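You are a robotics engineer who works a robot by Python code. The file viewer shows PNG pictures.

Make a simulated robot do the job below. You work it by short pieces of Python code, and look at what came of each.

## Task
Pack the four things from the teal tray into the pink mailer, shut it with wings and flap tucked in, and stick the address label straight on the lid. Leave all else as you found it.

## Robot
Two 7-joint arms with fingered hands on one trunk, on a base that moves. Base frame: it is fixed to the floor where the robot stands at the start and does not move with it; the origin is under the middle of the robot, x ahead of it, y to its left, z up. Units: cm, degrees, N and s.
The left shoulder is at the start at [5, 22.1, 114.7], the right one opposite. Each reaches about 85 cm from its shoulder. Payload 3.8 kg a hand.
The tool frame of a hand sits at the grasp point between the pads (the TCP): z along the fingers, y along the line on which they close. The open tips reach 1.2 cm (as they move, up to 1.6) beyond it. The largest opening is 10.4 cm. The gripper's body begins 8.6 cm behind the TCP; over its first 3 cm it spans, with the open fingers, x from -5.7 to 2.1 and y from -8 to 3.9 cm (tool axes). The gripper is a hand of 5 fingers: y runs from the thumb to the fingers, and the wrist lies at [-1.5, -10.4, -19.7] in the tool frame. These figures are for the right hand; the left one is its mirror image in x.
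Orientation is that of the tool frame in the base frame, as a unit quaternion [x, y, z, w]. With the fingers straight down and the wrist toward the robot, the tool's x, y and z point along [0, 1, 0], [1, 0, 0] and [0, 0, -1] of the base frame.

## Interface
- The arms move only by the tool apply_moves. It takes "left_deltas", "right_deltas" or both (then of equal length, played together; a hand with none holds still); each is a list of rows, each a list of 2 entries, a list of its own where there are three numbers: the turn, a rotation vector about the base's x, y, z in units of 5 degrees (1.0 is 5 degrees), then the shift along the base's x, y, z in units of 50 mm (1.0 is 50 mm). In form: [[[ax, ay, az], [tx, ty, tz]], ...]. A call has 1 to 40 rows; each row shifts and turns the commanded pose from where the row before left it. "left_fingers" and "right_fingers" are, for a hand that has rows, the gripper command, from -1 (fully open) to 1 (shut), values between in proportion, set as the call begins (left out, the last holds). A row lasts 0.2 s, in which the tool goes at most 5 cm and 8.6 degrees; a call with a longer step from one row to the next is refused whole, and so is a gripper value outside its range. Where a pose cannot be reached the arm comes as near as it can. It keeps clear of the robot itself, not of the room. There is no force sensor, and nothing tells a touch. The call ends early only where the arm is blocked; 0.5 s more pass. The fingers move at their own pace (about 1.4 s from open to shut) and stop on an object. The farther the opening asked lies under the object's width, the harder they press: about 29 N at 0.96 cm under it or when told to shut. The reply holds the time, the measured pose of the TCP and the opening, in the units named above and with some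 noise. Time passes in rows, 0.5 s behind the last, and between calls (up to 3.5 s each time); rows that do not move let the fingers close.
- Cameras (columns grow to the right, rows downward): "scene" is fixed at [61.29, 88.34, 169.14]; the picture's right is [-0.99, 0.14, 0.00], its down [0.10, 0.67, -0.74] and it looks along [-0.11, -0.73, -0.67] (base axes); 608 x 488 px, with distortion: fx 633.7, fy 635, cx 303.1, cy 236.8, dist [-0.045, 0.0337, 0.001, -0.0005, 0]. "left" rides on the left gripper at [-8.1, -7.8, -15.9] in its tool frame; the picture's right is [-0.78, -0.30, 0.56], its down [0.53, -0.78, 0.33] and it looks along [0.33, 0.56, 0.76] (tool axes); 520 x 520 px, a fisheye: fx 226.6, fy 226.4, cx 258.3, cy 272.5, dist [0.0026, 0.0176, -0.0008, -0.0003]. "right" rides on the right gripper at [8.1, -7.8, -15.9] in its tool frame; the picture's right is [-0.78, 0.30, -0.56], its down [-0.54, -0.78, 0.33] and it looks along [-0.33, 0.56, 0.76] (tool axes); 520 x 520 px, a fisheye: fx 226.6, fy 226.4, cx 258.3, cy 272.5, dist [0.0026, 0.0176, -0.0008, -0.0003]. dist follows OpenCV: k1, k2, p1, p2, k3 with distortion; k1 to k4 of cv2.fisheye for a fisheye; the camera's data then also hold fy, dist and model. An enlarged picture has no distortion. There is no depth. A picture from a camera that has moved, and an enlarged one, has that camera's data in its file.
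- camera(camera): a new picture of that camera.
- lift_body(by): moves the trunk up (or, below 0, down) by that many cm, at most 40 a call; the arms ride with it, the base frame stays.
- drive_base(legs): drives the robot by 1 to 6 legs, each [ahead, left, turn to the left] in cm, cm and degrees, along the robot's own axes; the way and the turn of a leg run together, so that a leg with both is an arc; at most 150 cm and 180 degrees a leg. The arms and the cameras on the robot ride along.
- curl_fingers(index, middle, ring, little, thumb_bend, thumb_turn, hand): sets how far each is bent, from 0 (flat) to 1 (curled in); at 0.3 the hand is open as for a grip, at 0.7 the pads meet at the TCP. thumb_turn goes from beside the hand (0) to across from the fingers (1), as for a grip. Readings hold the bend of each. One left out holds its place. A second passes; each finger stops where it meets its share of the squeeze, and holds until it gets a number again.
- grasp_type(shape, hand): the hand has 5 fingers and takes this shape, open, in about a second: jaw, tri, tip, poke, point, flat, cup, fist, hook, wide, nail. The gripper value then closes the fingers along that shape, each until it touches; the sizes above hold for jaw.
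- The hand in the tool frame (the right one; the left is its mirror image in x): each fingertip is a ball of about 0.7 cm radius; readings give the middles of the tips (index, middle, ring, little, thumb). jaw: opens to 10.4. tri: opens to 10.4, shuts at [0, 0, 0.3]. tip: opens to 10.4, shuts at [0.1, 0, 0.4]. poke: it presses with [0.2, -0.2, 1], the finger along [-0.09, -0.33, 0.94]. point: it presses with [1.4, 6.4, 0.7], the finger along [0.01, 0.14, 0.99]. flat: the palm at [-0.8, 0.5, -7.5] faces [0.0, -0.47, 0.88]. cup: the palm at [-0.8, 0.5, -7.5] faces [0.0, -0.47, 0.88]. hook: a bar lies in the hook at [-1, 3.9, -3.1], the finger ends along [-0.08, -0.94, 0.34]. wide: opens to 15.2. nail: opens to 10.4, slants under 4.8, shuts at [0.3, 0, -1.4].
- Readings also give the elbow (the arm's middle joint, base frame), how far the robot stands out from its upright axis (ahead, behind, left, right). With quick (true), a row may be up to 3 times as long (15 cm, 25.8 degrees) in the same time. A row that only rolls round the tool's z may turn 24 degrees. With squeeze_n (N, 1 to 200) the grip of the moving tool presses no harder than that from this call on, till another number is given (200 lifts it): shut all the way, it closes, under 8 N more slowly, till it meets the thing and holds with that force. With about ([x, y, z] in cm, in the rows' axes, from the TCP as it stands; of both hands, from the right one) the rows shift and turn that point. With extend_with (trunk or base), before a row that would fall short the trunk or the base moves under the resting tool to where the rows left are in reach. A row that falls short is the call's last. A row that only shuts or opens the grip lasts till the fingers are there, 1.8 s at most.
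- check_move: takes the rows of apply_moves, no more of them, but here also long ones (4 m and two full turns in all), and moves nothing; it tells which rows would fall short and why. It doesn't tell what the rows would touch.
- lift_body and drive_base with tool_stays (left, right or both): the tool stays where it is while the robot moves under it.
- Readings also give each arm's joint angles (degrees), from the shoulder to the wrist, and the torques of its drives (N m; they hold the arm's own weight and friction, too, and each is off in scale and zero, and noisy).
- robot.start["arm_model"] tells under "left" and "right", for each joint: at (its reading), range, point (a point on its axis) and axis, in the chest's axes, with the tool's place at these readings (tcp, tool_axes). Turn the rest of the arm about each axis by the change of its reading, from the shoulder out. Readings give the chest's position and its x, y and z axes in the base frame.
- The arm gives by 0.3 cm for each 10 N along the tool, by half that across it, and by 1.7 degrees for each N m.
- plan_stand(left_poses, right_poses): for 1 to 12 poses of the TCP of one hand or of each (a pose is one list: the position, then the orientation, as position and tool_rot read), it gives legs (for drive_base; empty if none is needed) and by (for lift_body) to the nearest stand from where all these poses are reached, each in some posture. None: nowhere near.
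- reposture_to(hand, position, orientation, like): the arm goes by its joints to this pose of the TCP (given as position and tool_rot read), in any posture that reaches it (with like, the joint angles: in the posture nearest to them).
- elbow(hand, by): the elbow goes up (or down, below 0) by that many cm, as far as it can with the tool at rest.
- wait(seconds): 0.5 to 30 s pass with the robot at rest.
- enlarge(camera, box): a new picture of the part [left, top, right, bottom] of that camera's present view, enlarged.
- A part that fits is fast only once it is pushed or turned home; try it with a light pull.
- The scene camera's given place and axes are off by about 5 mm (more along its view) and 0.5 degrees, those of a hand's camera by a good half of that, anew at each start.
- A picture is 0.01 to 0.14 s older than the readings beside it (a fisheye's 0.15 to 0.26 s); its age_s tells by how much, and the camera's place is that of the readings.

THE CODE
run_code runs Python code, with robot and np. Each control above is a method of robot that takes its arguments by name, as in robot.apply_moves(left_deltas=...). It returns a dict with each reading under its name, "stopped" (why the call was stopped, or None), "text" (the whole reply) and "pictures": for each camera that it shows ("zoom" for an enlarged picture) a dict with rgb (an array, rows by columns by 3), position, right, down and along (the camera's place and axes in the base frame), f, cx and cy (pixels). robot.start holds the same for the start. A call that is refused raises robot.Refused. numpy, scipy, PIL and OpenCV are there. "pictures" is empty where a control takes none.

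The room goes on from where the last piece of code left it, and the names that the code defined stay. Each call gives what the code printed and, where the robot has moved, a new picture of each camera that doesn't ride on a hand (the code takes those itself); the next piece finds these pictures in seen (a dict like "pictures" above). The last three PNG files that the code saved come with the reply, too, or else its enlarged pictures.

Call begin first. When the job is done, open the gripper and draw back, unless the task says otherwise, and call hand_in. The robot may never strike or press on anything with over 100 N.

Request:
begin()

```text
The code runs in /workdir/runs/start0.
t: 0.0
left_position: [50.26, 18.19, 96.81]
left_tool_rot: [0.707, 0.707, 0.0, 0.0]
left_grip_width: 10.36
left_shape: jaw
left_bend: [0.3, 0.3, 0.3, 0.3, 0.3, 0.97]
left_fingertips: [[-0.62, 5.78, 0.29], [1.08, 5.94, 0.38], [2.73, 6.05, -0.02], [4.28, 5.7, -1.93], [0.03, -5.85, 0.21]]
left_joint angles: [36.0, 12.5, -9.9, 123.2, 11.3, -111.5, 16.2]
left_joint torques: [11.75, 0.32, 2.22, 3.83, -0.18, 0.46, -0.09]
left_elbow: [20.95, 27.99, 91.19]
right_position: [45.7, -19.4, 102.85]
right_tool_rot: [0.708, 0.706, 0.0, 0.0]
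right_grip_width: 10.36
right_shape: jaw
right_bend: [0.3, 0.3, 0.3, 0.3, 0.3, 0.97]
right_fingertips: [[0.57, 5.82, 0.35], [-1.06, 5.85, 0.39], [-2.86, 5.92, 0.02], [-4.21, 5.73, -1.93], [0.08, -5.95, 0.12]]
right_joint angles: [71.0, 62.0, -45.4, 131.0, 60.7, -94.7, 56.6]
right_joint torques: [14.72, 3.01, 7.68, 1.01, -0.67, 0.27, -0.03]
right_elbow: [19.61, -46.8, 109.4]
trunk travel left (down, up): [-22.5, 23.1]
robot x, y, heading: [0.01, 0.42, -0.0]
stands out: [57.8, 31.6, 33.8, 54.4]
chest position: [1.05, 0.02, 115.22]
chest axes: [[0.99, 0.0, -0.1411], [0.0, 1.0, 0.0], [0.1411, 0.0, 0.99]]
at 0 s; pictures: scene
```

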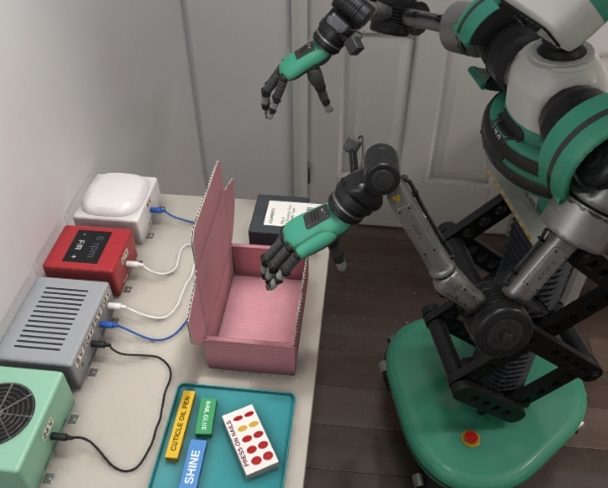

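```python
import numpy as np, cv2
from PIL import Image
print(robot.start.keys())
print(robot.start['arm_model'])
def save(p,name):
    Image.fromarray(p['rgb']).save(name)
r=robot.camera(camera='left'); L=r['pictures']['left']; save(L,'l.png')
r=robot.camera(camera='right'); R=r['pictures']['right']; save(R,'r.png')
print({k:v for k,v in L.items() if k!='rgb'})
r=robot.enlarge(camera='scene',box=[140,140,380,380]); Z=r['pictures']['zoom']; save(Z,'z.png')
print({k:v for k,v in Z.items() if k!='rgb'}, Z['rgb'].shape)
print(r.keys())
```

```text
dict_keys(['stopped', 'text', 't', 'left_position', 'left_tool_rot', 'left_grip_width', 'left_shape', 'left_bend', 'left_fingertips', 'left_joint angles', 'left_joint torques', 'left_elbow', 'right_position', 'right_tool_rot', 'right_grip_width', 'right_shape', 'right_bend', 'right_fingertips', 'right_joint angles', 'right_joint torques', 'right_elbow', 'trunk travel left (down, up)', 'robot x, y, heading', 'stands out', 'chest position', 'chest axes', 'pictures', 'arm_model'])
{'left': {'at': [36.0, 12.47, -9.93, 123.16, 11.33, -111.48, 16.17], 'range': [[-66.0, 170.0], [-23.0, 147.0], [-147.0, 147.0], [2.0, 144.0], [-164.0, 164.0], [-115.0, 115.0], [-172.0, 172.0]], 'point': [[3.97, 15.21, 0.02], [3.97, 22.11, 0.02], [9.0, 24.01, -6.9], [23.15, 27.92, -21.42], [29.8, 25.47, -13.13], [38.08, 19.69, 6.76], [41.98, 19.69, 2.87]], 'axis': [[0.0, -1.0, 0.0], [0.8089, 0.0, 0.5879], [-0.574, -0.216, 0.7898], [-0.0145, -0.9618, -0.2735], [-0.3714, 0.2591, -0.8916], [-0.1965, -0.9605, -0.1973], [-0.7084, 0.0, 0.7058]], 'slides': [False, False, False, False, False, False, False], 'tcp': [51.2, 18.19, -11.3], 'tool_axes': [[0.0, 1.0, 0.0], [0.99, 0.0, 0.141], [0.141, 0.0, -0.99]]}, 'right': {'at': [71.01, 62.03, -45.36, 131.0, 60.72, -94.74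, 56.58], 'range': [[-66.0, 170.0], [-23.0, 147.0], [-147.0, 147.0], [2.0, 144.0], [-164.0, 164.0], [-115.0, 115.0], [-172.0, 172.0]], 'point': [[3.97, -15.2, 0.02], [3.97, -22.11, 0.02], [7.85, -29.84, -1.31], [19.35, -46.91, -3.07], [25.4, -39.51, 2.18], [32.76, -20.97, 12.15], [36.66, -20.97, 8.27]], 'axis': [[0.0, -1.0, 0.0], [-0.3251, 0.0, -0.9457], [0.4435, -0.8832, -0.1524], [-0.3555, -0.3295, 0.8747], [0.33, 0.8313, 0.4473], [0.5889, -0.5516, 0.5907], [0.708, -0.0005, -0.7062]], 'slides': [False, False, False, False, False, False, False], 'tcp': [45.88, -19.48, -5.91], 'tool_axes': [[0.001, 1.0, 0.0004], [0.9901, -0.0011, 0.1405], [0.1405, 0.0002, -0.9901]]}}
{'position': array([ 42.17,  10.08, 112.75]), 'right': array([-0.2961, -0.7764, -0.5563]), 'down': array([-0.7765,  0.5348, -0.3331]), 'along': array([ 0.5562,  0.3334, -0.7613]), 'f': 226.6, 'cx': 258.3, 'cy': 272.5, 'fy': 226.4, 'dist': array([ 0.0026,  0.0176, -0.0008, -0.0003]), 'model': 'fisheye', 'age_s': 0.23}
{'position': array([ 61.29,  88.34, 169.14]), 'right': array([-0.9896,  0.1435,  0.    ]), 'down': array([ 0.0967,  0.6665, -0.7392]), 'along': array([-0.1061, -0.7316, -0.6734]), 'f': 1281.9, 'cx': 391.5, 'cy': 196.1, 'age_s': 0.1} (486, 608, 3)
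dict_keys(['stopped', 'text', '2.02 times; it has an f, cx and cy of its own', 'pictures'])
at 0 s; pictures: l.png, r.png, z.png
```

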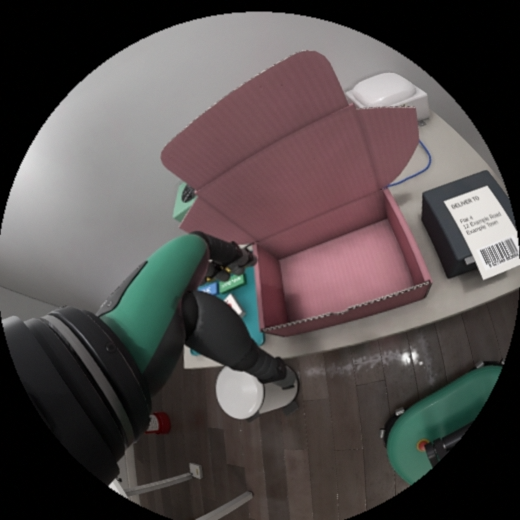

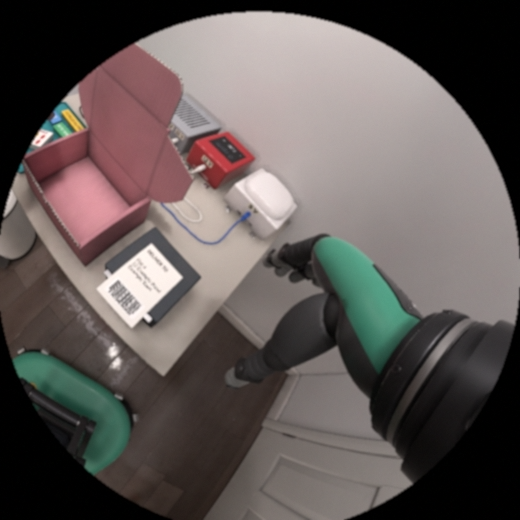

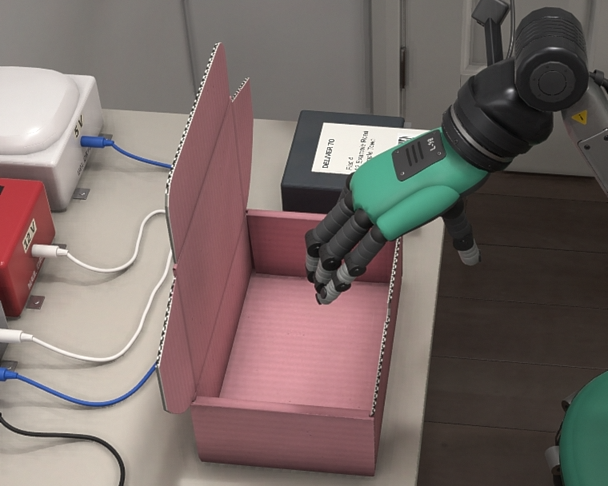

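```python
from scipy.spatial.transform import Rotation as Rot
PICS={}
def keep(p,name):
    PICS[name]=p; Image.fromarray(p['rgb']).save(name+'.png'); return p
def ray(p,uv):
    u,v=uv
    f=p['f']; fy=p.get('fy',f); K=np.array([[f,0,p['cx']],[0,fy,p['cy']],[0,0,1.]])
    pts=np.array([[[u,v]]],float)
    if 'dist' in p and p.get('dist') is not None:
        if p.get('model')=='fisheye':
            x=(u-p['cx'])/f; y=(v-p['cy'])/fy; td=np.hypot(x,y); k=p['dist']; t=td
            for i in range(20): t=td/(1+k[0]*t**2+k[1]*t**4+k[2]*t**6+k[3]*t**8)
            s=np.sin(t)/max(td,1e-9); d=np.array([x*s,y*s,np.cos(t)])
        else:
            x,y=cv2.undistortPoints(pts,K,np.array(p['dist'],float))[0,0]; d=np.array([x,y,1])
    else:
        d=np.array([(u-p['cx'])/f,(v-p['cy'])/fy,1])
    d=d[0]*np.array(p['right'])+d[1]*np.array(p['down'])+d[2]*np.array(p['along'])
    return np.array(p['position'],float),d/np.linalg.norm(d)
def proj(p,X):
    X=np.atleast_2d(np.array(X,float))-p['position']
    c=np.stack([X@p['right'],X@p['down'],X@p['along']],1)
    f=p['f']; fy=p.get('fy',f)
    if p.get('model')=='fisheye':
        r=np.hypot(c[:,0],c[:,1]); t=np.arctan2(r,c[:,2]); k=p['dist']
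        td=t*(1+k[0]*t**2+k[1]*t**4+k[2]*t**6+k[3]*t**8); s=td/np.maximum(r,1e-9)
        x=c[:,0]*s;y=c[:,1]*s
    else:
        x=c[:,0]/c[:,2];y=c[:,1]/c[:,2]
        if p.get('dist') is not None:
            k1,k2,p1,p2,k3=p['dist']; r2=x*x+y*y; a=1+k1*r2+k2*r2**2+k3*r2**3
            x,y=x*a+2*p1*x*y+p2*(r2+2*x*x), y*a+p1*(r2+2*y*y)+2*p2*x*y
    return np.stack([x*f+p['cx'],y*fy+p['cy']],1)
def tri(*obs):
    A=np.zeros((3,3));b=np.zeros(3);rs=[]
    for p,uv in obs:
        if isinstance(p,str): p=PICS[p]
        o,d=ray(p,uv); M=np.eye(3)-np.outer(d,d); A+=M;b+=M@o; rs.append((o,M))
    X=np.linalg.solve(A,b)
    return X.round(2),[round(float(np.linalg.norm(M@(X-o))),2) for o,M in rs]
def onz(p,uv,z):
    if isinstance(p,str): p=PICS[p]
    o,d=ray(p,uv); return (o+d*(z-o[2])/d[2]).round(2)
def zoom(cam,box,name):
    return keep(robot.enlarge(camera=cam,box=[int(b) for b in box])['pictures']['zoom'],name)
def cam(c,name):
    return keep(robot.camera(camera=c)['pictures'][c],name)
PICS['L0']=L;PICS['R0']=R;PICS['Z0']=Z;PICS['S0']=robot.start['pictures']['scene']
zoom('left',[150,40,460,350],'a');zoom('right',[10,30,300,380],'b');zoom('scene',[140,370,310,488],'c')
```

```text
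at 0 s; pictures: a.png, b.png, c.png
```

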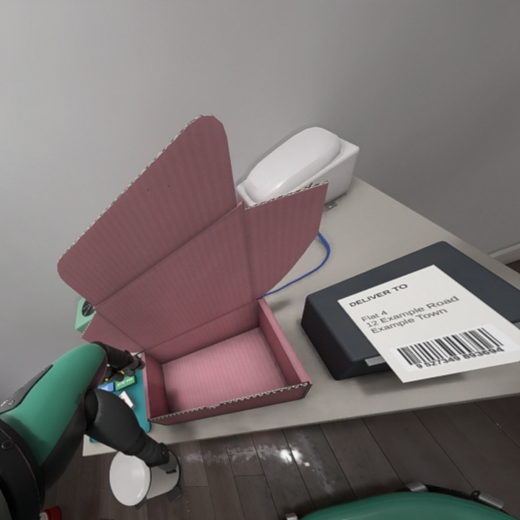

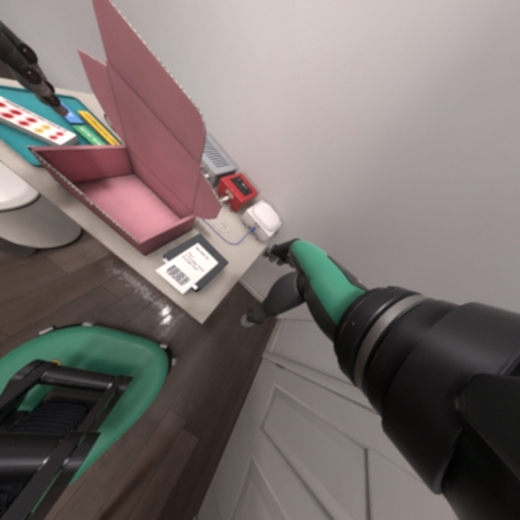

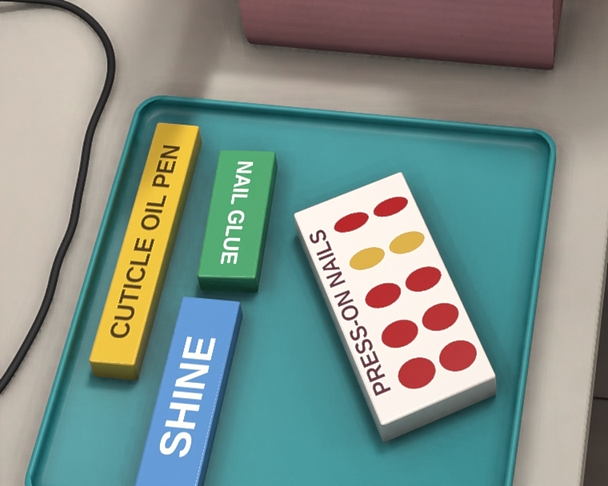

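```python
zoom('left',[240,170,450,350],'a1');zoom('right',[10,110,170,280],'b1');zoom('scene',[170,230,330,390],'c1')
for k in ['a1','b1','c1']: print({kk:v for kk,v in PICS[k].items() if kk!='rgb'})
```

```text
{'position': array([ 42.17,  10.08, 112.75]), 'right': array([-0.2961, -0.7764, -0.5563]), 'down': array([-0.7765,  0.5348, -0.3331]), 'along': array([ 0.5562,  0.3334, -0.7613]), 'f': 397.9, 'cx': 34.5, 'cy': 295.5, 'age_s': 0.23}
{'position': array([ 37.85, -11.38, 118.84]), 'right': array([ 0.2943, -0.7768,  0.5568]), 'down': array([-0.7777, -0.5333, -0.3329]), 'along': array([ 0.5555, -0.3351, -0.761 ]), 'f': 236.4, 'cx': 506.8, 'cy': 506.8, 'age_s': 0.195}
{'position': array([ 61.29,  88.34, 169.14]), 'right': array([-0.9896,  0.1435,  0.    ]), 'down': array([ 0.0967,  0.6665, -0.7392]), 'along': array([-0.1061, -0.7316, -0.6734]), 'f': 1924.2, 'cx': 465.7, 'cy': 20.6, 'age_s': 0.1}
at 0 s; pictures: a1.png, b1.png, c1.png
```

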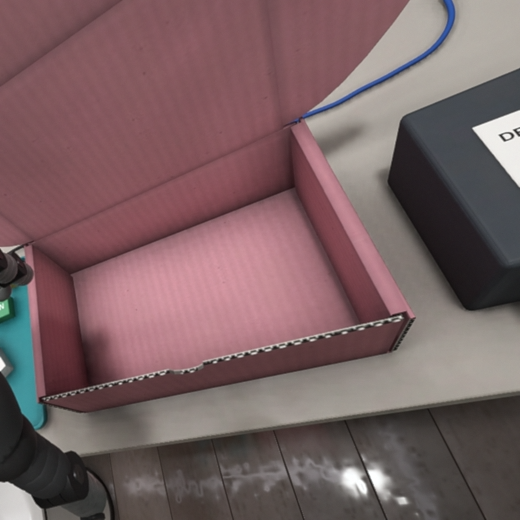

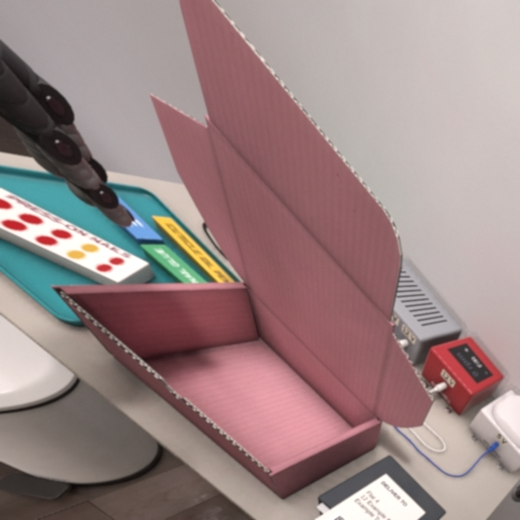

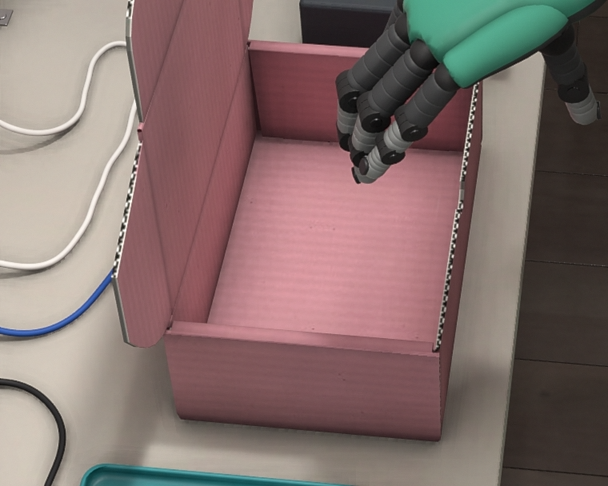

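```python
print('FL top',tri(('a1',(43,399)),('b1',(56,289)),('c1',(439,352))))
print('BL top',tri(('a1',(28,245)),('b1',(247,284)),('c1',(168,328))))
print('BR top',tri(('a1',(298,122)),('b1',(376,421)),('c1',(249,43))))
print('FR top',tri(('a1',(410,316)),('b1',(272,474))))
print('FR bot',tri(('a1',(394,351)),('b1',(282,497))))
print('FL bot',tri(('a1',(83,412)),('c1',(440,440))))
print('floor BR',tri(('a1',(294,189)),('c1',(258,137))))
print('floor BL',tri(('a1',(73,273)),('b1',(259,338))))
print('wing R tip',tri(('a',(327,182)),('Z0',(248,78))))
print('lid R corner',tri(('a',(243,205)),('Z0',(230,98)),('b1',(392,320))))
print('lid L corner',tri(('a',(96,309)),('c1',(140,128)),('b1',(207,120))))
print('wing L tip',tri(('a',(82,335)),('c1',(115,275)),('b1',(151,95))))
print('label 1',tri(('a',(337,301)),('Z0',(311,172)),('b',(196,243))))
print('label 2',tri(('a',(434,265)),('Z0',(323,123)),('b',(218,262))))
print('label 3',tri(('a',(404,382)),('b',(156,270))))
print('nails',tri(('c',(402,173)),('b1',(103,277))), tri(('c',(294,214)),('b1',(148,263))))
```

```text
FL top (array([53.24, 24.18, 85.96]), [0.25, 0.05, 0.21])
BL top (array([67.7 , 20.47, 85.83]), [0.45, 0.2, 0.26])
BR top (array([61.65, -1.46, 85.81]), [0.32, 0.28, 0.6])
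FR top (array([47.43,  2.17, 85.22]), [0.26, 0.26])
FR bot (array([47.3 ,  2.24, 78.12]), [0.37, 0.37])
FL bot (array([53.24, 24.6 , 78.55]), [0.27, 0.27])
floor BR (array([61.8 , -0.87, 77.99]), [0.48, 0.48])
floor BL (array([66.93, 19.92, 78.48]), [0.14, 0.14])
wing R tip (array([60.74, -7.97, 96.67]), [0.34, 0.34])
lid R corner (array([ 62.27,  -0.56, 100.28]), [0.59, 0.4, 0.34])
lid L corner (array([ 67.44,  19.45, 100.11]), [0.4, 0.46, 0.1])
wing L tip (array([69.22, 26.06, 97.2 ]), [0.07, 0.23, 0.17])
label 1 (array([54.96, -6.65, 85.4 ]), [0.42, 0.68, 0.28])
label 2 (array([ 53.09, -14.19,  85.38]), [0.63, 0.58, 0.17])
label 3 (array([43.91, -3.72, 85.02]), [0.31, 0.31])
nails (array([60.8 , 30.57, 80.24]), [0.44, 0.44]) (array([66.08, 31.62, 79.88]), [0.12, 0.12])
at 0 s; pictures: none, as the robot has not moved
```

```python
for n,uv in [('edge',(327,240)),('edge',(316,380)),('edge',(304,487))]: print(n,onz('S0',uv,78))
for uv in [(163,376),(100,310),(270,245)]: print('R0 table',onz('R0',uv,78))
for uv in [(184,367),(350,350),(500,305)]: print('L0 table',onz('L0',uv,78))
for n,uv,z in [('tray',(143,98),79),('tray',(555,132),79),('tray',(28,480),79),
 ('nails',(402,173),80),('nails',(294,214),80),('nails',(384,428),80),('nails',(496,377),80),
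 ('pen',(157,123),80),('pen',(199,125),80),('pen',(90,362),80),('pen',(136,365),80),
 ('glue',(221,150),80),('glue',(277,152),80),('glue',(198,276),80),('glue',(258,279),80),
 ('shine',(184,297),80.5),('shine',(241,301),80.5)]: print(n,onz('c',uv,z))
print('printer',tri(('a',(306,295)),('Z0',(281,185))), tri(('a',(443,241)),('Z0',(299,111))))

ST=dict(robot.start)
CMD={}
def upd(r):
    for k,v in r.items():
        if k not in('pictures',): ST[k]=v
    return r
def meas(h): return np.array(ST[h+'_position'],float),Rot.from_quat(ST[h+'_tool_rot'])
def sync(h=None):
    for hh in ([h] if h else ['left','right']): CMD[hh]=meas(hh)
sync()
RD=Rot.from_matrix(np.array([[0,1,0],[1,0,0],[0,0,-1.]]).T)
def rz(a): return Rot.from_euler('z',a,degrees=True)
def rax(ax,a): ax=np.array(ax,float); return Rot.from_rotvec(ax/np.linalg.norm(ax)*np.radians(a))
def rows_from(start,poses):
    rows=[];p0,R0=start
    for p,Rr in poses:
        rows.append([list((Rr*R0.inv()).as_rotvec(degrees=True)/5),list((np.array(p)-p0)/5)]);p0,R0=np.array(p,float),Rr
    return [[[float(x) for x in a],[float(x) for x in b]] for a,b in rows]
def nsteps(a,b,v,w):
    return max(1,int(np.ceil(max(np.linalg.norm(b[0]-a[0])/v,(b[1]*a[1].inv()).magnitude()*57.2958/w)-1e-6)))
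def interp(a,b,n):
    rv=(b[1]*a[1].inv()).as_rotvec()
    return [(a[0]+(b[0]-a[0])*i/n,Rot.from_rotvec(rv*i/n)*a[1]) for i in range(1,n+1)]
def status(h):
    p,Rr=meas(h);c=CMD[h]
    print(h,'t',ST.get('t'),'pos',p,'err',(p-c[0]).round(2),'rot err',(Rr*c[1].inv()).as_rotvec(degrees=True).round(1),'w',ST[h+'_grip_width'],'q',ST[h+'_joint angles'])
def play(paths,fingers={},quiet=False,**kw):
    n=len(next(iter(paths.values())))
    for i in range(0,n,40):
        a=dict(kw)
        for h,P in paths.items():
            a[h+'_deltas']=rows_from(CMD[h],P[i:i+40])
            if h in fingers and fingers[h] is not None and i==0: a[h+'_fingers']=fingers[h]
        r=upd(robot.apply_moves(**a))
        for h,P in paths.items(): q=P[i:i+40][-1]; CMD[h]=(np.array(q[0],float),q[1])
        if r['stopped']:
            print('STOPPED',r['stopped']); 
            for h in paths: status(h); sync(h)
            raise RuntimeError('stopped')
    if not quiet:
        for h in paths: status(h)
    return r
def tgt(h,p=None,R=None,d=None):
    c=CMD[h]; p=c[0] if p is None else np.array(p,float)
    if d is not None: p=p+np.array(d,float)
    return (p,c[1] if R is None else R)
def go(h,p=None,R=None,d=None,v=3.5,w=7,f=None,**kw):
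    b=tgt(h,p,R,d); return play({h:interp(CMD[h],b,nsteps(CMD[h],b,v,w))},{h:f},**kw)
def go2(l,r,v=3.5,w=7,fl=None,fr=None,**kw):
    n=max(nsteps(CMD['left'],l,v,w),nsteps(CMD['right'],r,v,w))
    return play({'left':interp(CMD['left'],l,n),'right':interp(CMD['right'],r,n)},{'left':fl,'right':fr},**kw)
def chk(h,*poses):
    r=robot.check_move(**{h+'_deltas':rows_from(CMD[h],[(np.array(p,float),Rr) for p,Rr in poses])}); print(r['text']); return r
chk('left',([52,35,97],RD),([60,40,95],rz(-10)*RD),([70,45,80],rz(-10)*RD))
```

```text
edge [42.05 -8.95 78.  ]
edge [49.96 25.64 78.  ]
edge [54.75 44.24 78.  ]
R0 table [ 38.05 -19.52  78.  ]
R0 table [42.64 -4.67 78.  ]
R0 table [ 77.18 -29.71  78.  ]
L0 table [57.06 51.99 78.  ]
L0 table [46.18 15.86 78.  ]
L0 table [39.49 -7.05 78.  ]
tray [73.01 23.72 79.  ]
tray [53.93 28.39 79.  ]
tray [77.72 41.91 79.  ]
nails [61.2  30.22 80.  ]
nails [66.18 31.64 80.  ]
nails [62.98 42.29 80.  ]
nails [58.11 40.7  80.  ]
pen [72.24 25.92 80.  ]
pen [70.31 26.31 80.  ]
pen [75.12 37.55 80.  ]
pen [73.18 37.97 80.  ]
glue [69.33 27.81 80.  ]
glue [66.79 28.29 80.  ]
glue [70.5  34.12 80.  ]
glue [67.9  34.65 80.  ]
shine [71.07 35.36 80.5 ]
shine [68.63 35.9  80.5 ]
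printer (array([58.33, -5.76, 84.93]), [0.44, 0.44]) (array([ 55.48, -18.74,  83.46]), [0.54, 0.54])
left hand would fall short: row 3 (row 3: the arm is stretched; short by 0.4 cm and 0.0 degrees; the last pose is in reach with the trunk moved by -10.0 cm; with extend_with the robot looks for a place from which the rows are in reach)
left fingertips at the last pose, as now bent (base frame): [[75.6, 43.4, 79.7], [75.9, 45.1, 79.6], [76.3, 46.7, 80.0], [76.3, 48.2, 81.9], [64.1, 46.0, 79.8]]
at 0 s; pictures: scene
```

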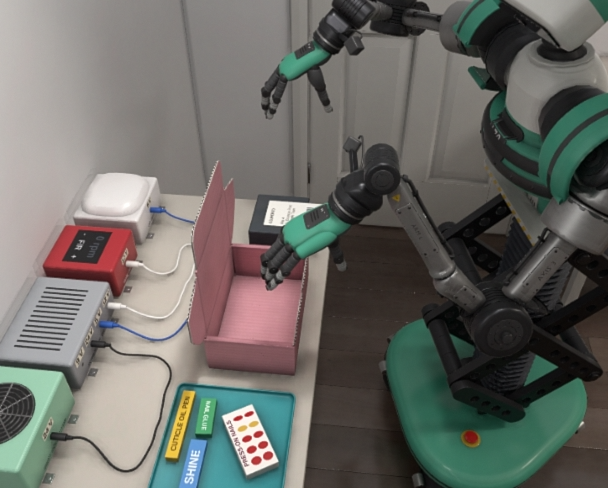

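```python
TA=-14.5; RT=rz(TA)
def W(p): return RT.apply(np.array(p,float))
def Tt(p): return RT.inv().apply(np.array(p,float)).round(2)
RDT=RT*RD
go('left',[57,46,96],RDT)
cam('left','L1')
print('bin',onz('L0',(240,392),30),onz('L0',(275,400),0))
```

```text
left t 2.3 pos [56.99 46.15 95.84] err [-0.01  0.15 -0.16] rot err [-0.1 -0.2 -0. ] w 10.36 q [46.1, 33.8, 15.5, 82.2, 40.3, -96.2, -28.0]
bin [54.04 75.34 30.  ] [46.83 77.31  0.  ]
at 2 s; pictures: scene, L1.png
```

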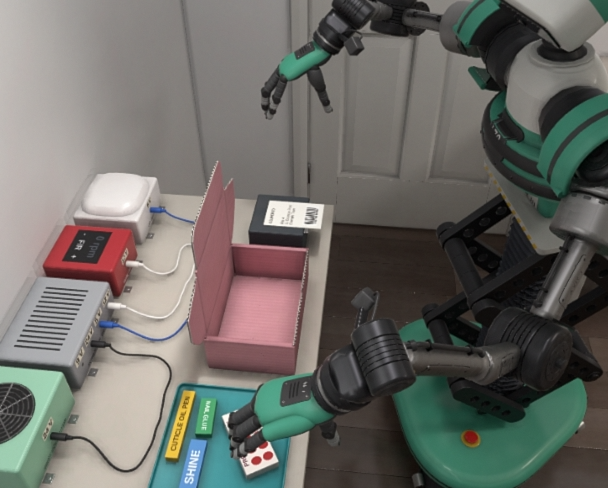

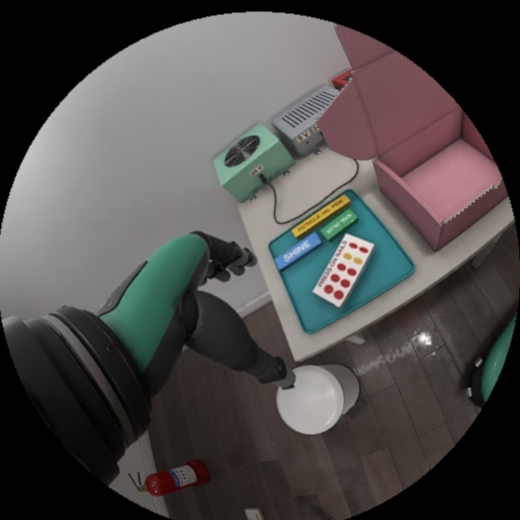

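```python
zoom('left',[265,185,395,315],'t1'); zoom('scene',[240,180,340,260],'lab1'); zoom('right',[85,220,205,340],'lab2')
```

```text
at 2 s; pictures: t1.png, lab1.png, lab2.png
```

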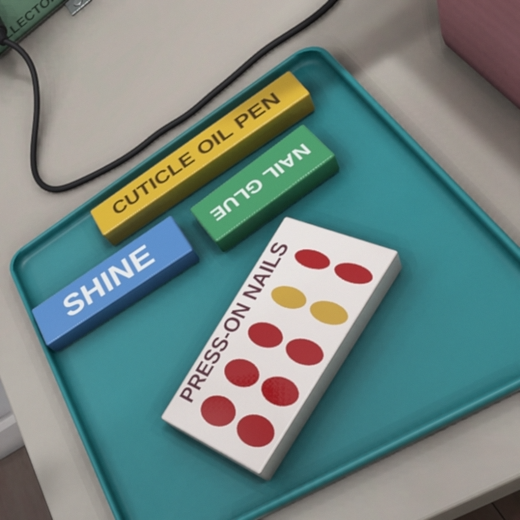

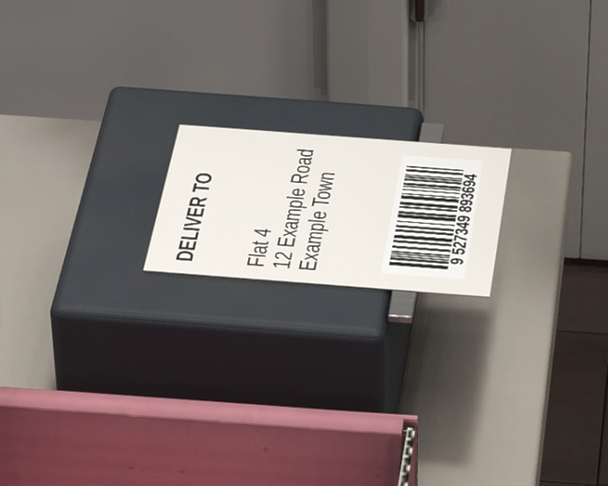

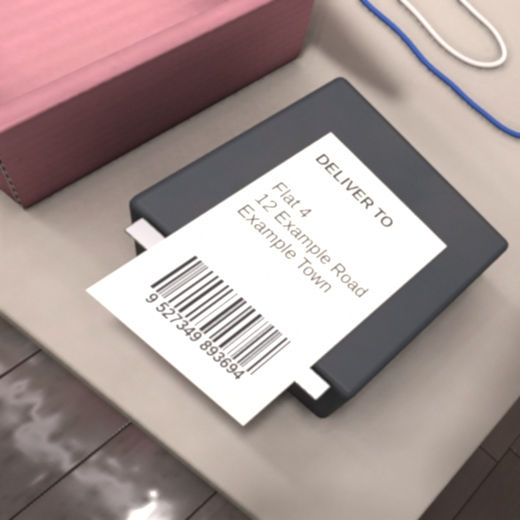

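```python
def T3(n,*o):
    X,e=tri(*o); print(n,'T',Tt(X),e); return Tt(X)
IT={}
IT['nails']=[T3('nails',('c',a),('t1',b)) for a,b in [((402,173),(398,251)),((294,214),(286,217)),((384,428),(162,418)),((496,377),(262,474))]]
T3('nails bot',('c',(385,441)),('t1',(166,424)));T3('nails bot',('c',(495,393)),('t1',(268,479)))
IT['pen']=[T3('pen',('c',a),('t1',b)) for a,b in [((157,123),(291,71)),((199,125),(309,91)),((136,365),(102,235)),((90,362),(90,210))]]
T3('pen bot',('c',(137,380)),('t1',(114,246)))
IT['glue']=[T3('glue',('c',a),('t1',b)) for a,b in [((221,150),(305,125)),((277,152),(335,154)),((258,279),(215,241)),((198,276),(192,207))]]
T3('glue bot',('c',(257,293)),('t1',(223,251)))
IT['shine']=[T3('shine',('c',a),('t1',b)) for a,b in [((184,297),(171,215)),((241,301),(191,246))]]
z=np.mean([p[2] for p in IT['shine']])
print('shine far',Tt(onz('t1',(32,308),z)),Tt(onz('t1',(47,345),z)))
LB=[T3('label',('lab1',a),('lab2',b)) for a,b in [((143,270),(330,132)),((180,124),(446,246)),((511,149),(244,425)),((490,296),(86,291))]]
T3('printer',('lab1',(52,308)),('lab2',(341,77)));T3('printer',('lab1',(113,88)),('lab2',(508,243)))
T3('bar',('lab1',(411,318)),('lab2',(125,230)));T3('bar',('lab1',(443,124)),('lab2',(315,398)))
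T3('table corner',('lab1',(571,152)),('R0',(163,376)))
for n,p in [('FL',[53.24, 24.18, 85.96]),('BL',[67.7 , 20.47, 85.83]),('BR',[61.65, -1.46, 85.81]),('FR',[47.43,  2.17, 85.22])]: print(n,Tt(p))
```

```text
nails T [51.37 45.01 80.26] [0.34, 0.34]
nails T [55.84 47.57 80.11] [0.36, 0.36]
nails T [50.11 57.03 80.4 ] [0.24, 0.24]
nails T [45.73 54.4  80.61] [0.3, 0.3]
nails bot T [50.1  57.17 79.58] [0.22, 0.22]
nails bot T [45.8  54.45 79.33] [0.29, 0.29]
pen T [63.42 43.1  79.33] [0.34, 0.34]
pen T [61.33 43.24 79.76] [0.32, 0.32]
pen T [61.1  55.34 80.11] [0.27, 0.27]
pen T [63.17 55.29 79.88] [0.24, 0.24]
pen bot T [61.24 55.26 78.58] [0.32, 0.32]
glue T [60.04 44.28 79.45] [0.36, 0.36]
glue T [57.41 44.25 79.78] [0.31, 0.31]
glue T [56.84 50.78 80.05] [0.27, 0.27]
glue T [59.56 50.76 79.71] [0.28, 0.28]
glue bot T [56.99 50.73 78.7 ] [0.3, 0.3]
shine T [59.92 51.82 79.7 ] [0.3, 0.3]
shine T [57.37 51.86 80.  ] [0.24, 0.24]
shine far [59.64 60.78 79.85] [57.05 60.86 79.85]
label T [55.16  7.12 85.62] [0.31, 0.31]
label T [55.04 -0.48 85.64] [0.34, 0.34]
label T [43.65 -0.28 85.87] [0.28, 0.28]
label T [43.72  7.22 85.79] [0.26, 0.26]
printer T [57.84  9.07 85.37] [0.35, 0.35]
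printer T [57.72 -2.54 85.33] [0.35, 0.35]
bar T [46.19  8.37 85.59] [0.27, 0.27]
bar T [46.05 -1.42 85.79] [0.32, 0.32]
table corner T [42.   -9.27 78.55] [0.3, 0.3]
FL [45.49 36.74 85.96]
BL [60.42 36.77 85.83]
BR [60.05 14.02 85.81]
FR [45.38 13.98 85.22]
at 2 s; pictures: none, as the robot has not moved
```

```python
go('left',[47,28,104],RD)
r=upd(robot.drive_base(legs=[[0,0,-14.5],[2,24.5,0]])); print(r['text']); sync()
```

```text
left t 4.3 pos [ 46.92  28.01 104.  ] err [-0.08  0.01  0.  ] rot err [ 0.2 -0.2 -0.2] w 10.36 q [41.8, 43.2, -2.4, 126.1, 46.7, -110.9, 27.0]
t: 7.4
left_position: [60.9, 38.78, 103.93]
left_tool_rot: [0.793, 0.609, 0.0, 0.001]
left_grip_width: 10.36
left_shape: jaw
left_bend: [0.3, 0.3, 0.3, 0.3, 0.3, 0.97]
left_fingertips: [[-0.62, 5.78, 0.29], [1.08, 5.94, 0.38], [2.73, 6.05, -0.02], [4.28, 5.7, -1.93], [0.03, -5.85, 0.21]]
left_joint angles: [41.7, 43.1, -2.2, 126.0, 46.8, -110.8, 27.0]
left_joint torques: [10.18, 3.92, 5.98, 2.26, -0.21, 0.48, -0.07]
left_elbow: [37.6, 58.88, 98.62]
right_position: [47.57, -6.97, 102.76]
right_tool_rot: [0.793, 0.61, 0.0, 0.0]
right_grip_width: 10.36
right_shape: jaw
right_bend: [0.3, 0.3, 0.3, 0.3, 0.3, 0.97]
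right_fingertips: [[0.57, 5.82, 0.35], [-1.06, 5.85, 0.39], [-2.86, 5.92, 0.02], [-4.21, 5.73, -1.93], [0.08, -5.95, 0.12]]
right_joint angles: [71.1, 62.0, -45.3, 131.0, 60.8, -94.8, 56.6]
right_joint torques: [14.73, 2.53, 7.59, 0.84, -0.73, 0.17, 0.02]
right_elbow: [15.42, -26.89, 109.53]
trunk travel left (down, up): [-22.5, 23.2]
robot x, y, heading: [8.19, 23.88, -14.8]
stands out: [54.6, 35.6, 49.9, 54.3]
chest position: [9.4, 23.21, 115.26]
chest axes: [[0.9568, -0.2538, -0.1415], [0.2563, 0.9666, -0.0012], [0.1371, -0.0351, 0.9899]]
at 7 s; pictures: scene
```

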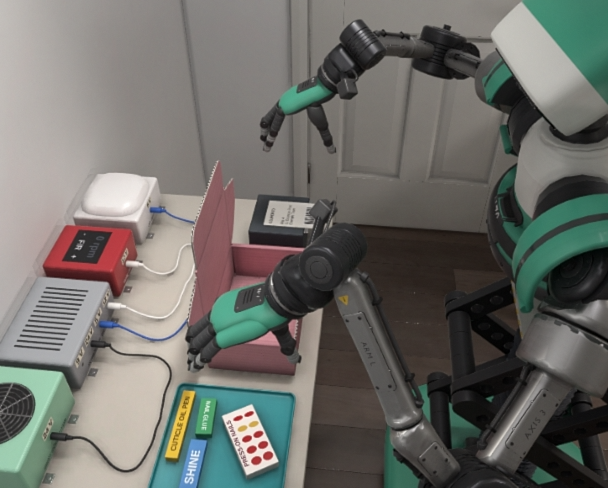

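```python
def Rt(R): return RT*R
def goT(h,p=None,R=None,d=None,**kw):
    return go(h,None if p is None else W(p),None if R is None else RT*R,None if d is None else W(d),**kw)
def posT(h): return Tt(ST[h+'_position'])
def look(c,pts,name,margin=8,minsize=88):
    base=robot.camera(camera=c)['pictures'][c]
    uv=proj(base,W(pts)); lo=uv.min(0)-margin; hi=uv.max(0)+margin; ce=(lo+hi)/2
    H,Wd=base['rgb'].shape[:2]
    s=max((hi-lo)[0]/Wd,(hi-lo)[1]/H,minsize/520); half=np.array([Wd,H])*s/2
    ce=np.clip(ce,half,np.array([Wd,H])-half)
    p=zoom(c,[*(ce-half),*(ce+half)],name); p['cam']=c
    if c!='scene': p['hand']=meas(c)
    return p
def ortho(p,z,Xr,Yr,res=30):
    if isinstance(p,str): p=PICS[p]
    X=np.arange(Xr[1],Xr[0],-1/res);Y=np.arange(Yr[1],Yr[0],-1/res)
    XX,YY=np.meshgrid(X,Y,indexing='ij'); P=np.stack([XX.ravel(),YY.ravel(),np.full(XX.size,z)],1)
    uv=proj(p,W(P)).astype(np.float32).reshape(*XX.shape,2)
    return cv2.remap(p['rgb'],uv[...,0],uv[...,1],cv2.INTER_CUBIC)
TRAY=[[45,43,80],[45,61,80],[64,43,80],[64,61,80]]
goT('left',[50,58,92],RD); look('left',TRAY,'k1')
goT('left',[54,52,92],rz(-60)*RD); look('left',TRAY,'k2')
goT('left',[55,60,90],rz(-25)*RD); look('left',TRAY,'k3')
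```

```text
left t 8.7 pos [62.88 43.47 92.14] err [-0.05 -0.16  0.14] rot err [-0.1  0.2 -0.3] w 10.36 q [13.8, 50.3, 6.6, 123.6, 45.7, -86.3, 21.7]
left t 11.5 pos [65.2  36.57 91.96] err [-0.1  -0.25 -0.04] rot err [-0.   0.1  0. ] w 10.36 q [39.1, 46.1, -11.5, 97.8, 77.7, -89.0, -38.4]
left t 13.3 pos [68.24 43.96 90.01] err [-0.03 -0.36  0.01] rot err [ 0.2 -0.1 -0.1] w 10.36 q [25.3, 51.8, -1.3, 103.0, 63.5, -77.5, -11.9]
at 13 s; pictures: scene, k1.png, k2.png, k3.png
```

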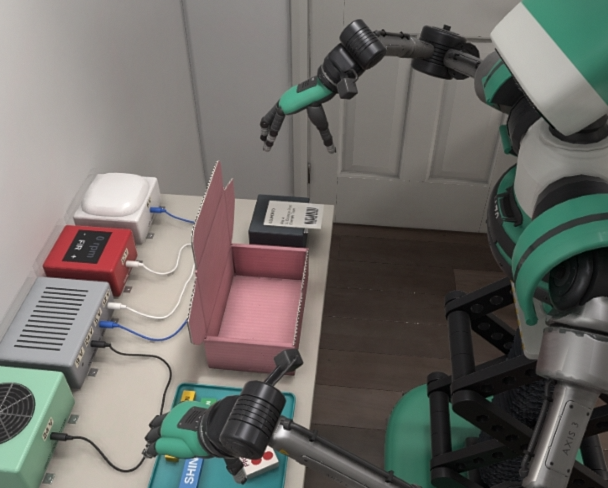

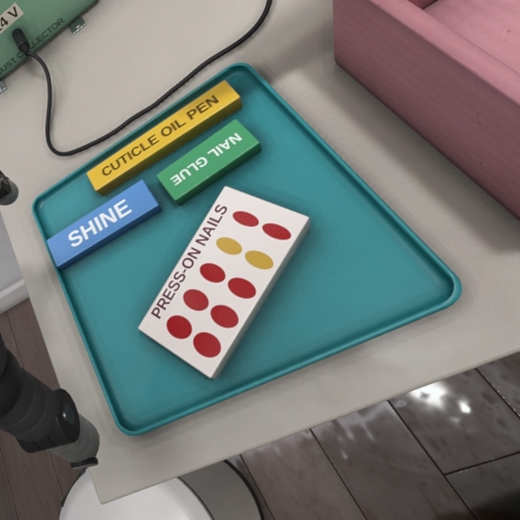

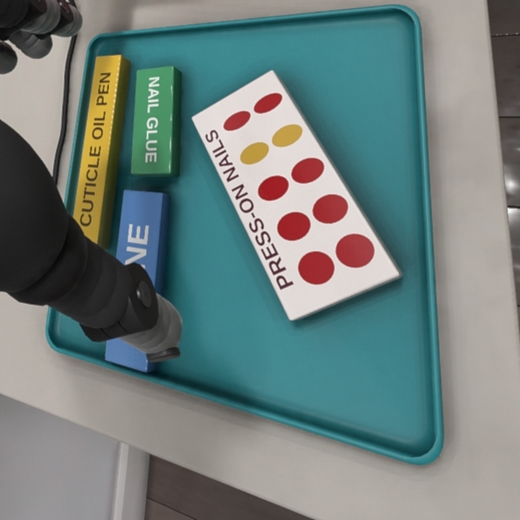

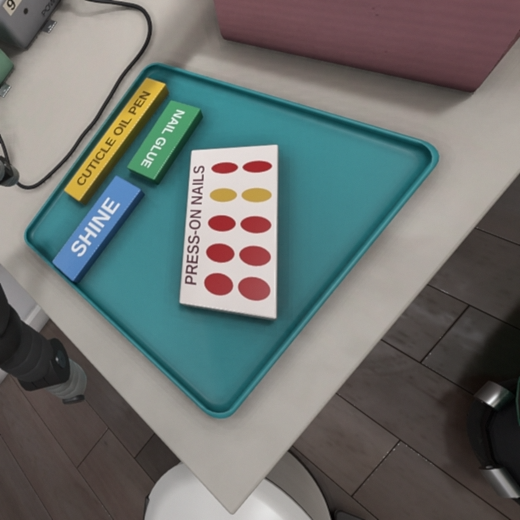

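```python
LAB=[[43,-3,85.5],[43,10,85.5],[58,-3,85.5],[58,10,85.5]]
goT('right',[48,-4,96],RD); look('right',LAB,'m1')
goT('right',[48,0,96],rz(45)*RD); look('right',LAB,'m2')
goT('right',[44,0,96],rz(15)*rax([0,1,0],-30)*RD); look('right',LAB,'m3')
```

```text
right t 14.6 pos [ 45.23 -16.03  96.25] err [-0.24 -0.14  0.25] rot err [ 0.   0.  -0.4] w 10.37 q [56.0, 84.7, -44.0, 130.9, 63.0, -69.4, 48.5]
right t 16.5 pos [ 46.31 -12.09  96.06] err [-0.16 -0.07  0.06] rot err [0.1 0.2 0. ] w 10.37 q [55.6, 79.0, -42.1, 119.9, 92.1, -62.2, -9.1]
right t 18.0 pos [ 43.31 -11.48  96.15] err [ 0.71 -0.46  0.15] rot err [-1.9  7.3  7.3] w 10.37 q [55.5, 106.5, -60.5, 144.0, 39.9, -22.5, 53.0]
at 18 s; pictures: scene, m1.png, m2.png, m3.png
```

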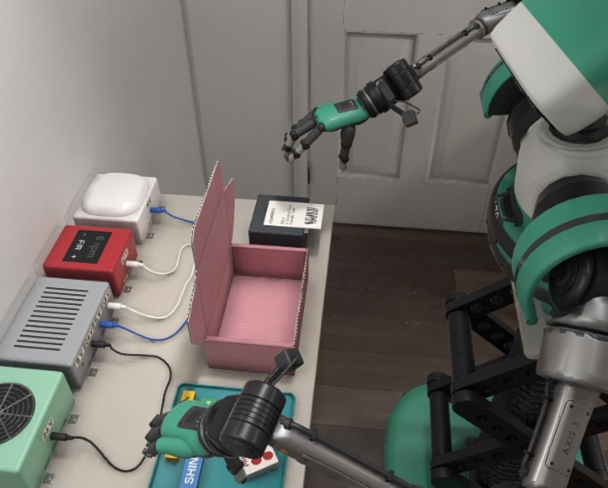

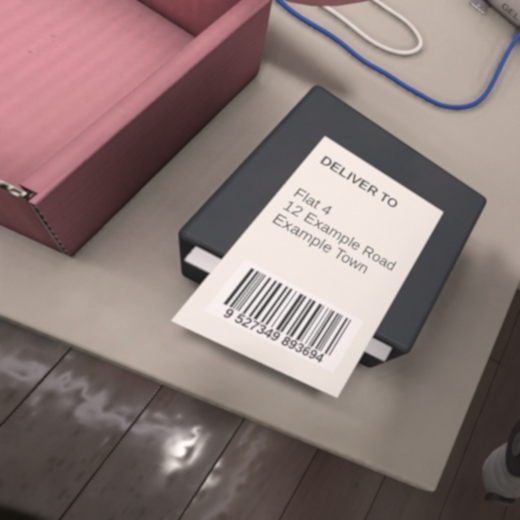

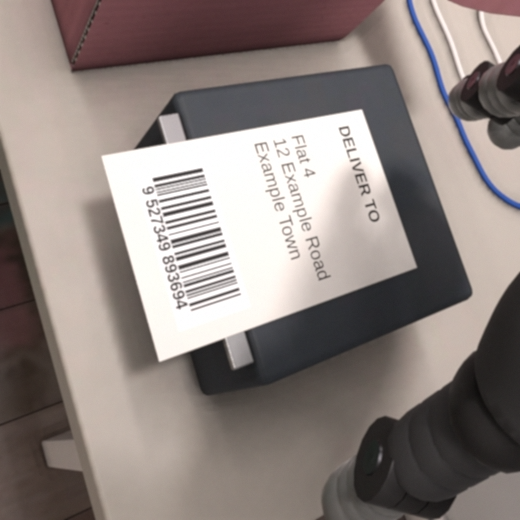

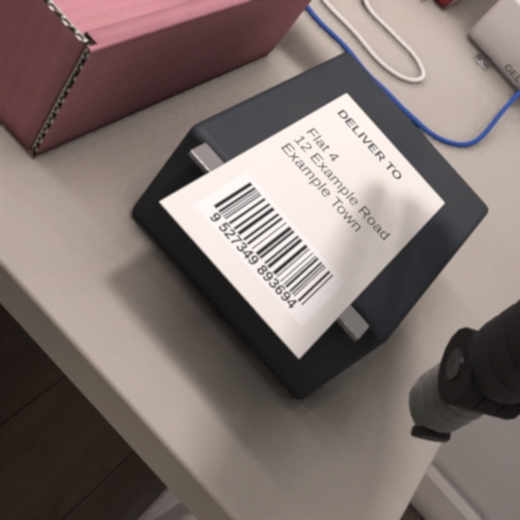

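```python
print(ST['text'][:400]); sync()
from scipy.optimize import least_squares
from scipy import ndimage as ndi
OBS=[] # (pic, id, uv)
def dots(name):
    p=PICS[name]; hsv=cv2.cvtColor(p['rgb'],cv2.COLOR_RGB2HSV).astype(int)
    m=((hsv[...,0]<6)|(hsv[...,0]>172))&(hsv[...,1]>150)&(hsv[...,2]>90)
    lab,n=ndi.label(m); out=[]
    for i in range(1,n+1):
        a=(lab==i).sum()
        if 120<a<2000:
            c=ndi.center_of_mass(lab==i); uv=(c[1],c[0]); P=Tt(onz(p,uv,80.1))
            if 45<P[0]<56 and 45<P[1]<58: out.append((uv,P))
    return out
ref=dots('t1'); print(len(ref))
for nm in ['t1','c','k1','k2','k3']:
    D=dots(nm); off=np.mean([P for _,P in D],0)-np.mean([P for _,P in ref],0); print(nm,len(D),off.round(2))
    for uv,P in D:
        j=int(np.argmin([np.linalg.norm(P-off-q[1]) for q in ref])); OBS.append((nm,'dot%d'%j,uv))
man={'lab0':{'lab1':(143,270),'lab2':(330,132),'m1':(325,136),'m2':(361,109),'m3':(346,93),'a':(337,301)},
'lab1':{'lab1':(180,124),'lab2':(446,246),'m1':(443,212),'m2':(417,268),'m3':(445,203),'a':(434,265)},
'lab2':{'lab1':(511,149),'lab2':(244,425),'m1':(337,398),'m2':(160,361),'m3':(299,358)},
'lab3':{'lab1':(490,296),'lab2':(86,291),'m1':(172,321),'m2':(102,155),'m3':(159,201),'a':(404,382)},
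'FRbot':{'m1':(72,255),'m2':(73,70),'m3':(33,156),'a1':(394,351)},
'pen0':{'c':(157,123),'t1':(291,71),'k1':(225,80),'k2':(96,56),'k3':(147,78)},
'pen1':{'c':(199,125),'t1':(309,91),'k1':(239,94),'k2':(121,55),'k3':(164,84)},
'pen2':{'c':(136,365),'t1':(102,235),'k1':(95,188),'k3':(76,198)},
'pen3':{'c':(90,362),'t1':(90,210),'k1':(86,172),'k3':(64,187)},
'glue0':{'c':(221,150),'t1':(305,125),'k1':(235,118),'k2':(137,70),'k3':(171,100)},
'glue1':{'c':(277,152),'t1':(335,154),'k1':(258,140),'k2':(173,67),'k3':(199,108)},
'glue2':{'c':(258,279),'t1':(215,241),'k1':(172,197),'k2':(170,173),'k3':(152,180)},
'glue3':{'c':(198,276),'t1':(192,207),'k1':(156,173),'k2':(131,173),'k3':(128,167)},
'sh0':{'c':(184,297),'t1':(171,215),'k1':(143,180),'k2':(124,190),'k3':(117,176)},
'sh1':{'c':(241,301),'t1':(191,246),'k1':(158,204),'k2':(163,192),'k3':(139,188)},
'sh2':{'t1':(47,345),'k1':(57,267),'k2':(146,372),'k3':(74,281)},
'sh3':{'t1':(32,308),'k1':(45,240),'k2':(105,360),'k3':(51,261)},
'n0':{'c':(402,173),'t1':(398,251),'k1':(308,217),'k2':(272,70),'k3':(277,145)},
'n1':{'c':(294,214),'t1':(286,217),'k1':(226,186),'k2':(192,118),'k3':(191,150)},
'n2':{'c':(384,428),'t1':(162,418),'k1':(138,326),'k2':(290,320),'k3':(179,303)},
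'n3':{'c':(496,377),'t1':(262,474),'k1':(211,377),'k2':(400,276),'k3':(275,318)},
'tabL':{'k1':(101,503),'k3':(232,514)},
'tabR':{'lab1':(571,152),'m1':(435,491)},
'FLbot':{'c1':(440,440),'k3':(473,91)},
'BLbot':{'c1':(180,417),'k3':(220,38),'k1':(335,63)},
}
for k,d in man.items():
    for nm,uv in d.items(): OBS.append((nm,k,uv))
camof={'t1':'left','k1':'left','k2':'left','k3':'left','a':'left','a1':'left','c':'scene','c1':'scene','lab1':'scene','lab2':'right','m1':'right','m2':'right','m3':'right'}
def corr(p,x,extra=None):
    q=dict(p); M=np.stack([p['right'],p['down'],p['along']],1)
    q['position']=np.array(p['position'])+M@x[:3]; M2=M@Rot.from_rotvec(np.radians(x[3:6])).as_matrix()
    if extra is not None: q['position']=q['position']+extra[:3]; M2=Rot.from_rotvec(np.radians(extra[3:])).as_matrix()@M2
    q['right'],q['down'],q['along']=M2.T; return q
ids=sorted({o[1] for o in OBS}); cams=['left','right','scene']
grp={'t1':'t1','k1':'k1','k2':'k2','k3':'k3','a':'a','a1':'a','lab2':'lab2','m1':'m1','m2':'m2','m3':'m3'}; gs=sorted(set(grp.values()))
P0=np.array([tri(*[(o[0],o[2]) for o in OBS if o[1]==i])[0] for i in ids])
def res(x):
    C={c:x[6*i:6*i+6] for i,c in enumerate(cams)}; E={g:x[18+6*i:24+6*i] for i,g in enumerate(gs)}; P=x[18+6*len(gs):].reshape(-1,3)
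    Q={nm:corr(PICS[nm],C[c],E.get(grp.get(nm))) for nm,c in camof.items()}
    r=[]
    for nm,i,uv in OBS: r+=list((proj(Q[nm],P[ids.index(i)])[0]-uv)/(0.6 if i[:3]=='dot' else 1.2))
    for c in cams: r+=list(C[c]/(np.array([.5,.5,.8,.5,.5,.5]) if c=='scene' else np.array([.3,.3,.3,.3,.3,.3])))
    for g in gs: r+=list(E[g]/np.array([.06,.06,.06,.1,.1,.1]))
    return np.array(r)
s=least_squares(res,np.r_[np.zeros(18+6*len(gs)),P0.ravel()],loss='soft_l1')
x=s.x; print('rms',np.sqrt(np.mean(s.fun**2)))
CAL={c:x[6*i:6*i+6] for i,c in enumerate(cams)}; print({k:v.round(2) for k,v in CAL.items()})
for i,g in enumerate(gs): print(g,x[18+6*i:24+6*i].round(2))
PT={i:Tt(p) for i,p in zip(ids,x[18+6*len(gs):].reshape(-1,3))}
for k,v in PT.items(): print(k,v)
```

```text
t: 18.0
left_position: [68.21, 43.95, 90.03]
left_tool_rot: [0.905, 0.426, 0.001, 0.0]
left_grip_width: 10.36
left_shape: jaw
left_bend: [0.3, 0.3, 0.3, 0.3, 0.3, 0.97]
left_fingertips: [[-0.62, 5.78, 0.29], [1.08, 5.94, 0.38], [2.73, 6.05, -0.02], [4.28, 5.7, -1.93], [0.03, -5.85, 0.21]]
left_joint angles: [25.3, 51.8, -1.4, 103.0, 63.6, -77.5, -12.0]
left_joint torques: [10.54, 5.81, 7.83, 3.74,
8
t1 8 [0. 0. 0.]
c 8 [ 0.52 -0.64  0.  ]
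k1 8 [-0.11 -0.17  0.  ]
k2 8 [ 0.2  -0.34  0.  ]
k3 7 [ 0.42 -0.71  0.  ]
rms 0.7473169010968035
{'left': array([ 0.02,  0.  , -0.13,  0.01,  0.17, -0.59]), 'right': array([-0.15,  0.19, -0.55,  0.06, -0.02,  0.13]), 'scene': array([ 0.26, -0.06, -0.26, -0.19,  0.25,  0.36])}
a [ 0.02  0.03 -0.02  0.05 -0.02  0.02]
k1 [-0.01 -0.03  0.25 -0.04 -0.01 -0.03]
k2 [ 0.    0.01 -0.02 -0.01 -0.01 -0.02]
k3 [ 0.02  0.16  0.04  0.01 -0.04 -0.02]
lab2 [ 0.04 -0.03  0.01 -0.04 -0.07 -0.03]
m1 [-0.02  0.   -0.02 -0.01  0.05  0.04]
m2 [-0.02  0.02  0.02  0.06 -0.01 -0.23]
m3 [-0.02 -0.   -0.01 -0.01  0.06  0.17]
t1 [-0.   -0.18 -0.15 -0.06  0.13  0.08]
BLbot [59.99 37.4  78.38]
FLbot [45.24 36.21 76.62]
FRbot [44.96 13.81 78.49]
dot0 [52.99 47.58 79.94]
dot1 [51.37 46.62 79.95]
dot2 [50.98 50.97 79.91]
dot3 [49.37 50.01 79.92]
dot4 [49.98 52.67 79.88]
dot5 [48.37 51.72 79.91]
dot6 [48.98 54.37 79.86]
dot7 [47.36 53.43 79.88]
glue0 [59.73 44.22 79.48]
glue1 [57.17 44.15 79.7 ]
glue2 [56.73 50.58 79.69]
glue3 [59.36 50.61 79.45]
lab0 [54.59  7.31 85.59]
lab1 [54.45 -0.34 85.6 ]
lab2 [43.04 -0.13 85.56]
lab3 [43.15  7.46 85.61]
n0 [51.21 44.78 79.88]
n1 [55.64 47.37 79.81]
n2 [50.09 56.81 79.6 ]
n3 [45.63 54.15 79.69]
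pen0 [63.02 43.07 79.44]
pen1 [60.98 43.19 79.8 ]
pen2 [60.99 55.14 79.74]
pen3 [63.01 55.1  79.54]
sh0 [59.72 51.65 79.37]
sh1 [57.2  51.64 79.57]
sh2 [57.25 60.65 79.21]
sh3 [59.8  60.63 79.32]
tabL [41.77 64.51 77.7 ]
tabR [41.36 -9.56 77.81]
at 18 s; pictures: none, as the robot has not moved
```

```python
def keep(p,name,c=None):
    if c is not None: p=corr(p,CAL[c])
    PICS[name]=p; Image.fromarray(p['rgb']).save(name+'.png'); return p
def zoom(c,box,name):
    return keep(robot.enlarge(camera=c,box=[int(b) for b in box])['pictures']['zoom'],name,c)
def cam(c,name):
    return keep(robot.camera(camera=c)['pictures'][c],name,c)
for nm,c in camof.items(): PICS[nm]=corr(PICS[nm],CAL[c])
def grid(p,O,A,B,ar,br,name,res=25,step=2):
    # plane through O with axes A (picture right), B (picture up); all in the T frame
    if isinstance(p,str): p=PICS[p]
    a=np.arange(ar[0],ar[1],1/res); b=np.arange(br[1],br[0],-1/res)
    bb,aa=np.meshgrid(b,a,indexing='ij'); P=np.array(O)+aa.reshape(-1,1)*np.array(A)+bb.reshape(-1,1)*np.array(B)
    uv=proj(p,W(P)).astype(np.float32).reshape(*aa.shape,2)
    im=cv2.remap(p['rgb'],uv[...,0],uv[...,1],cv2.INTER_CUBIC); ov=im.copy()
    for v in range(int(np.ceil(ar[0]/step))*step,int(ar[1])+1,step):
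        u=int((v-ar[0])*res); cv2.line(ov,(u,0),(u,im.shape[0]),(255,255,0),1)
    for v in range(int(np.ceil(br[0]/step))*step,int(br[1])+1,step):
        u=int((br[1]-v)*res); cv2.line(ov,(0,u),(im.shape[1],u),(255,255,0),1)
    im=cv2.addWeighted(im,.7,ov,.3,0)
    for v in range(int(np.ceil(ar[0]/step))*step,int(ar[1])+1,step): cv2.putText(im,str(v),(int((v-ar[0])*res)+2,12),0,.4,(0,255,255),1)
    for v in range(int(np.ceil(br[0]/step))*step,int(br[1])+1,step): cv2.putText(im,str(v),(2,int((br[1]-v)*res)-2),0,.4,(0,255,255),1)
    Image.fromarray(im).save(name+'.png'); return im
def hold(h,f=None,n=1,**kw): return play({h:[CMD[h]]*n},{h:f},**kw)
def fw(w): return float(np.clip(1-2*w/10.4,-1,1))
goT('right',[48,-4,100],RD)
goT('left',[50,50,96],rax([1,0,0],25)*RD,f=fw(3.6))
print(ST['left_fingertips'],ST['left_bend'])
p,Rr=meas('left'); pT=Tt(p); M=(RT.inv()*Rr).as_matrix()
look('scene',[pT+M@np.array([0,a,b]) for a in(-13,8) for b in (-20,3)],'h0')
grid('h0',pT,-M[:,1],-M[:,2],(-8,13),(-3,20),'h1');
```

```text
right t 19.7 pos [ 45.57 -15.98  99.89] err [ 0.1  -0.09 -0.11] rot err [ 0.2 -0.   0.1] w 10.37 q [58.6, 82.2, -39.1, 129.3, 67.7, -75.5, 45.3]
left t 21.3 pos [60.79 35.91 96.15] err [-0.14  0.02  0.15] rot err [ 0.  -0.1  0.2] w 3.44 q [43.9, 44.2, -30.8, 128.8, 19.8, -111.2, 27.8]
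[[-0.63, 1.85, 0.32], [1.09, 2.44, 0.4], [2.73, 2.59, 0.04], [4.32, 2.79, -1.22], [-0.1, -1.64, 0.0]] [0.61, 0.57, 0.56, 0.56, 0.59, 1.0]
at 21 s; pictures: scene, h0.png, h1.png
```

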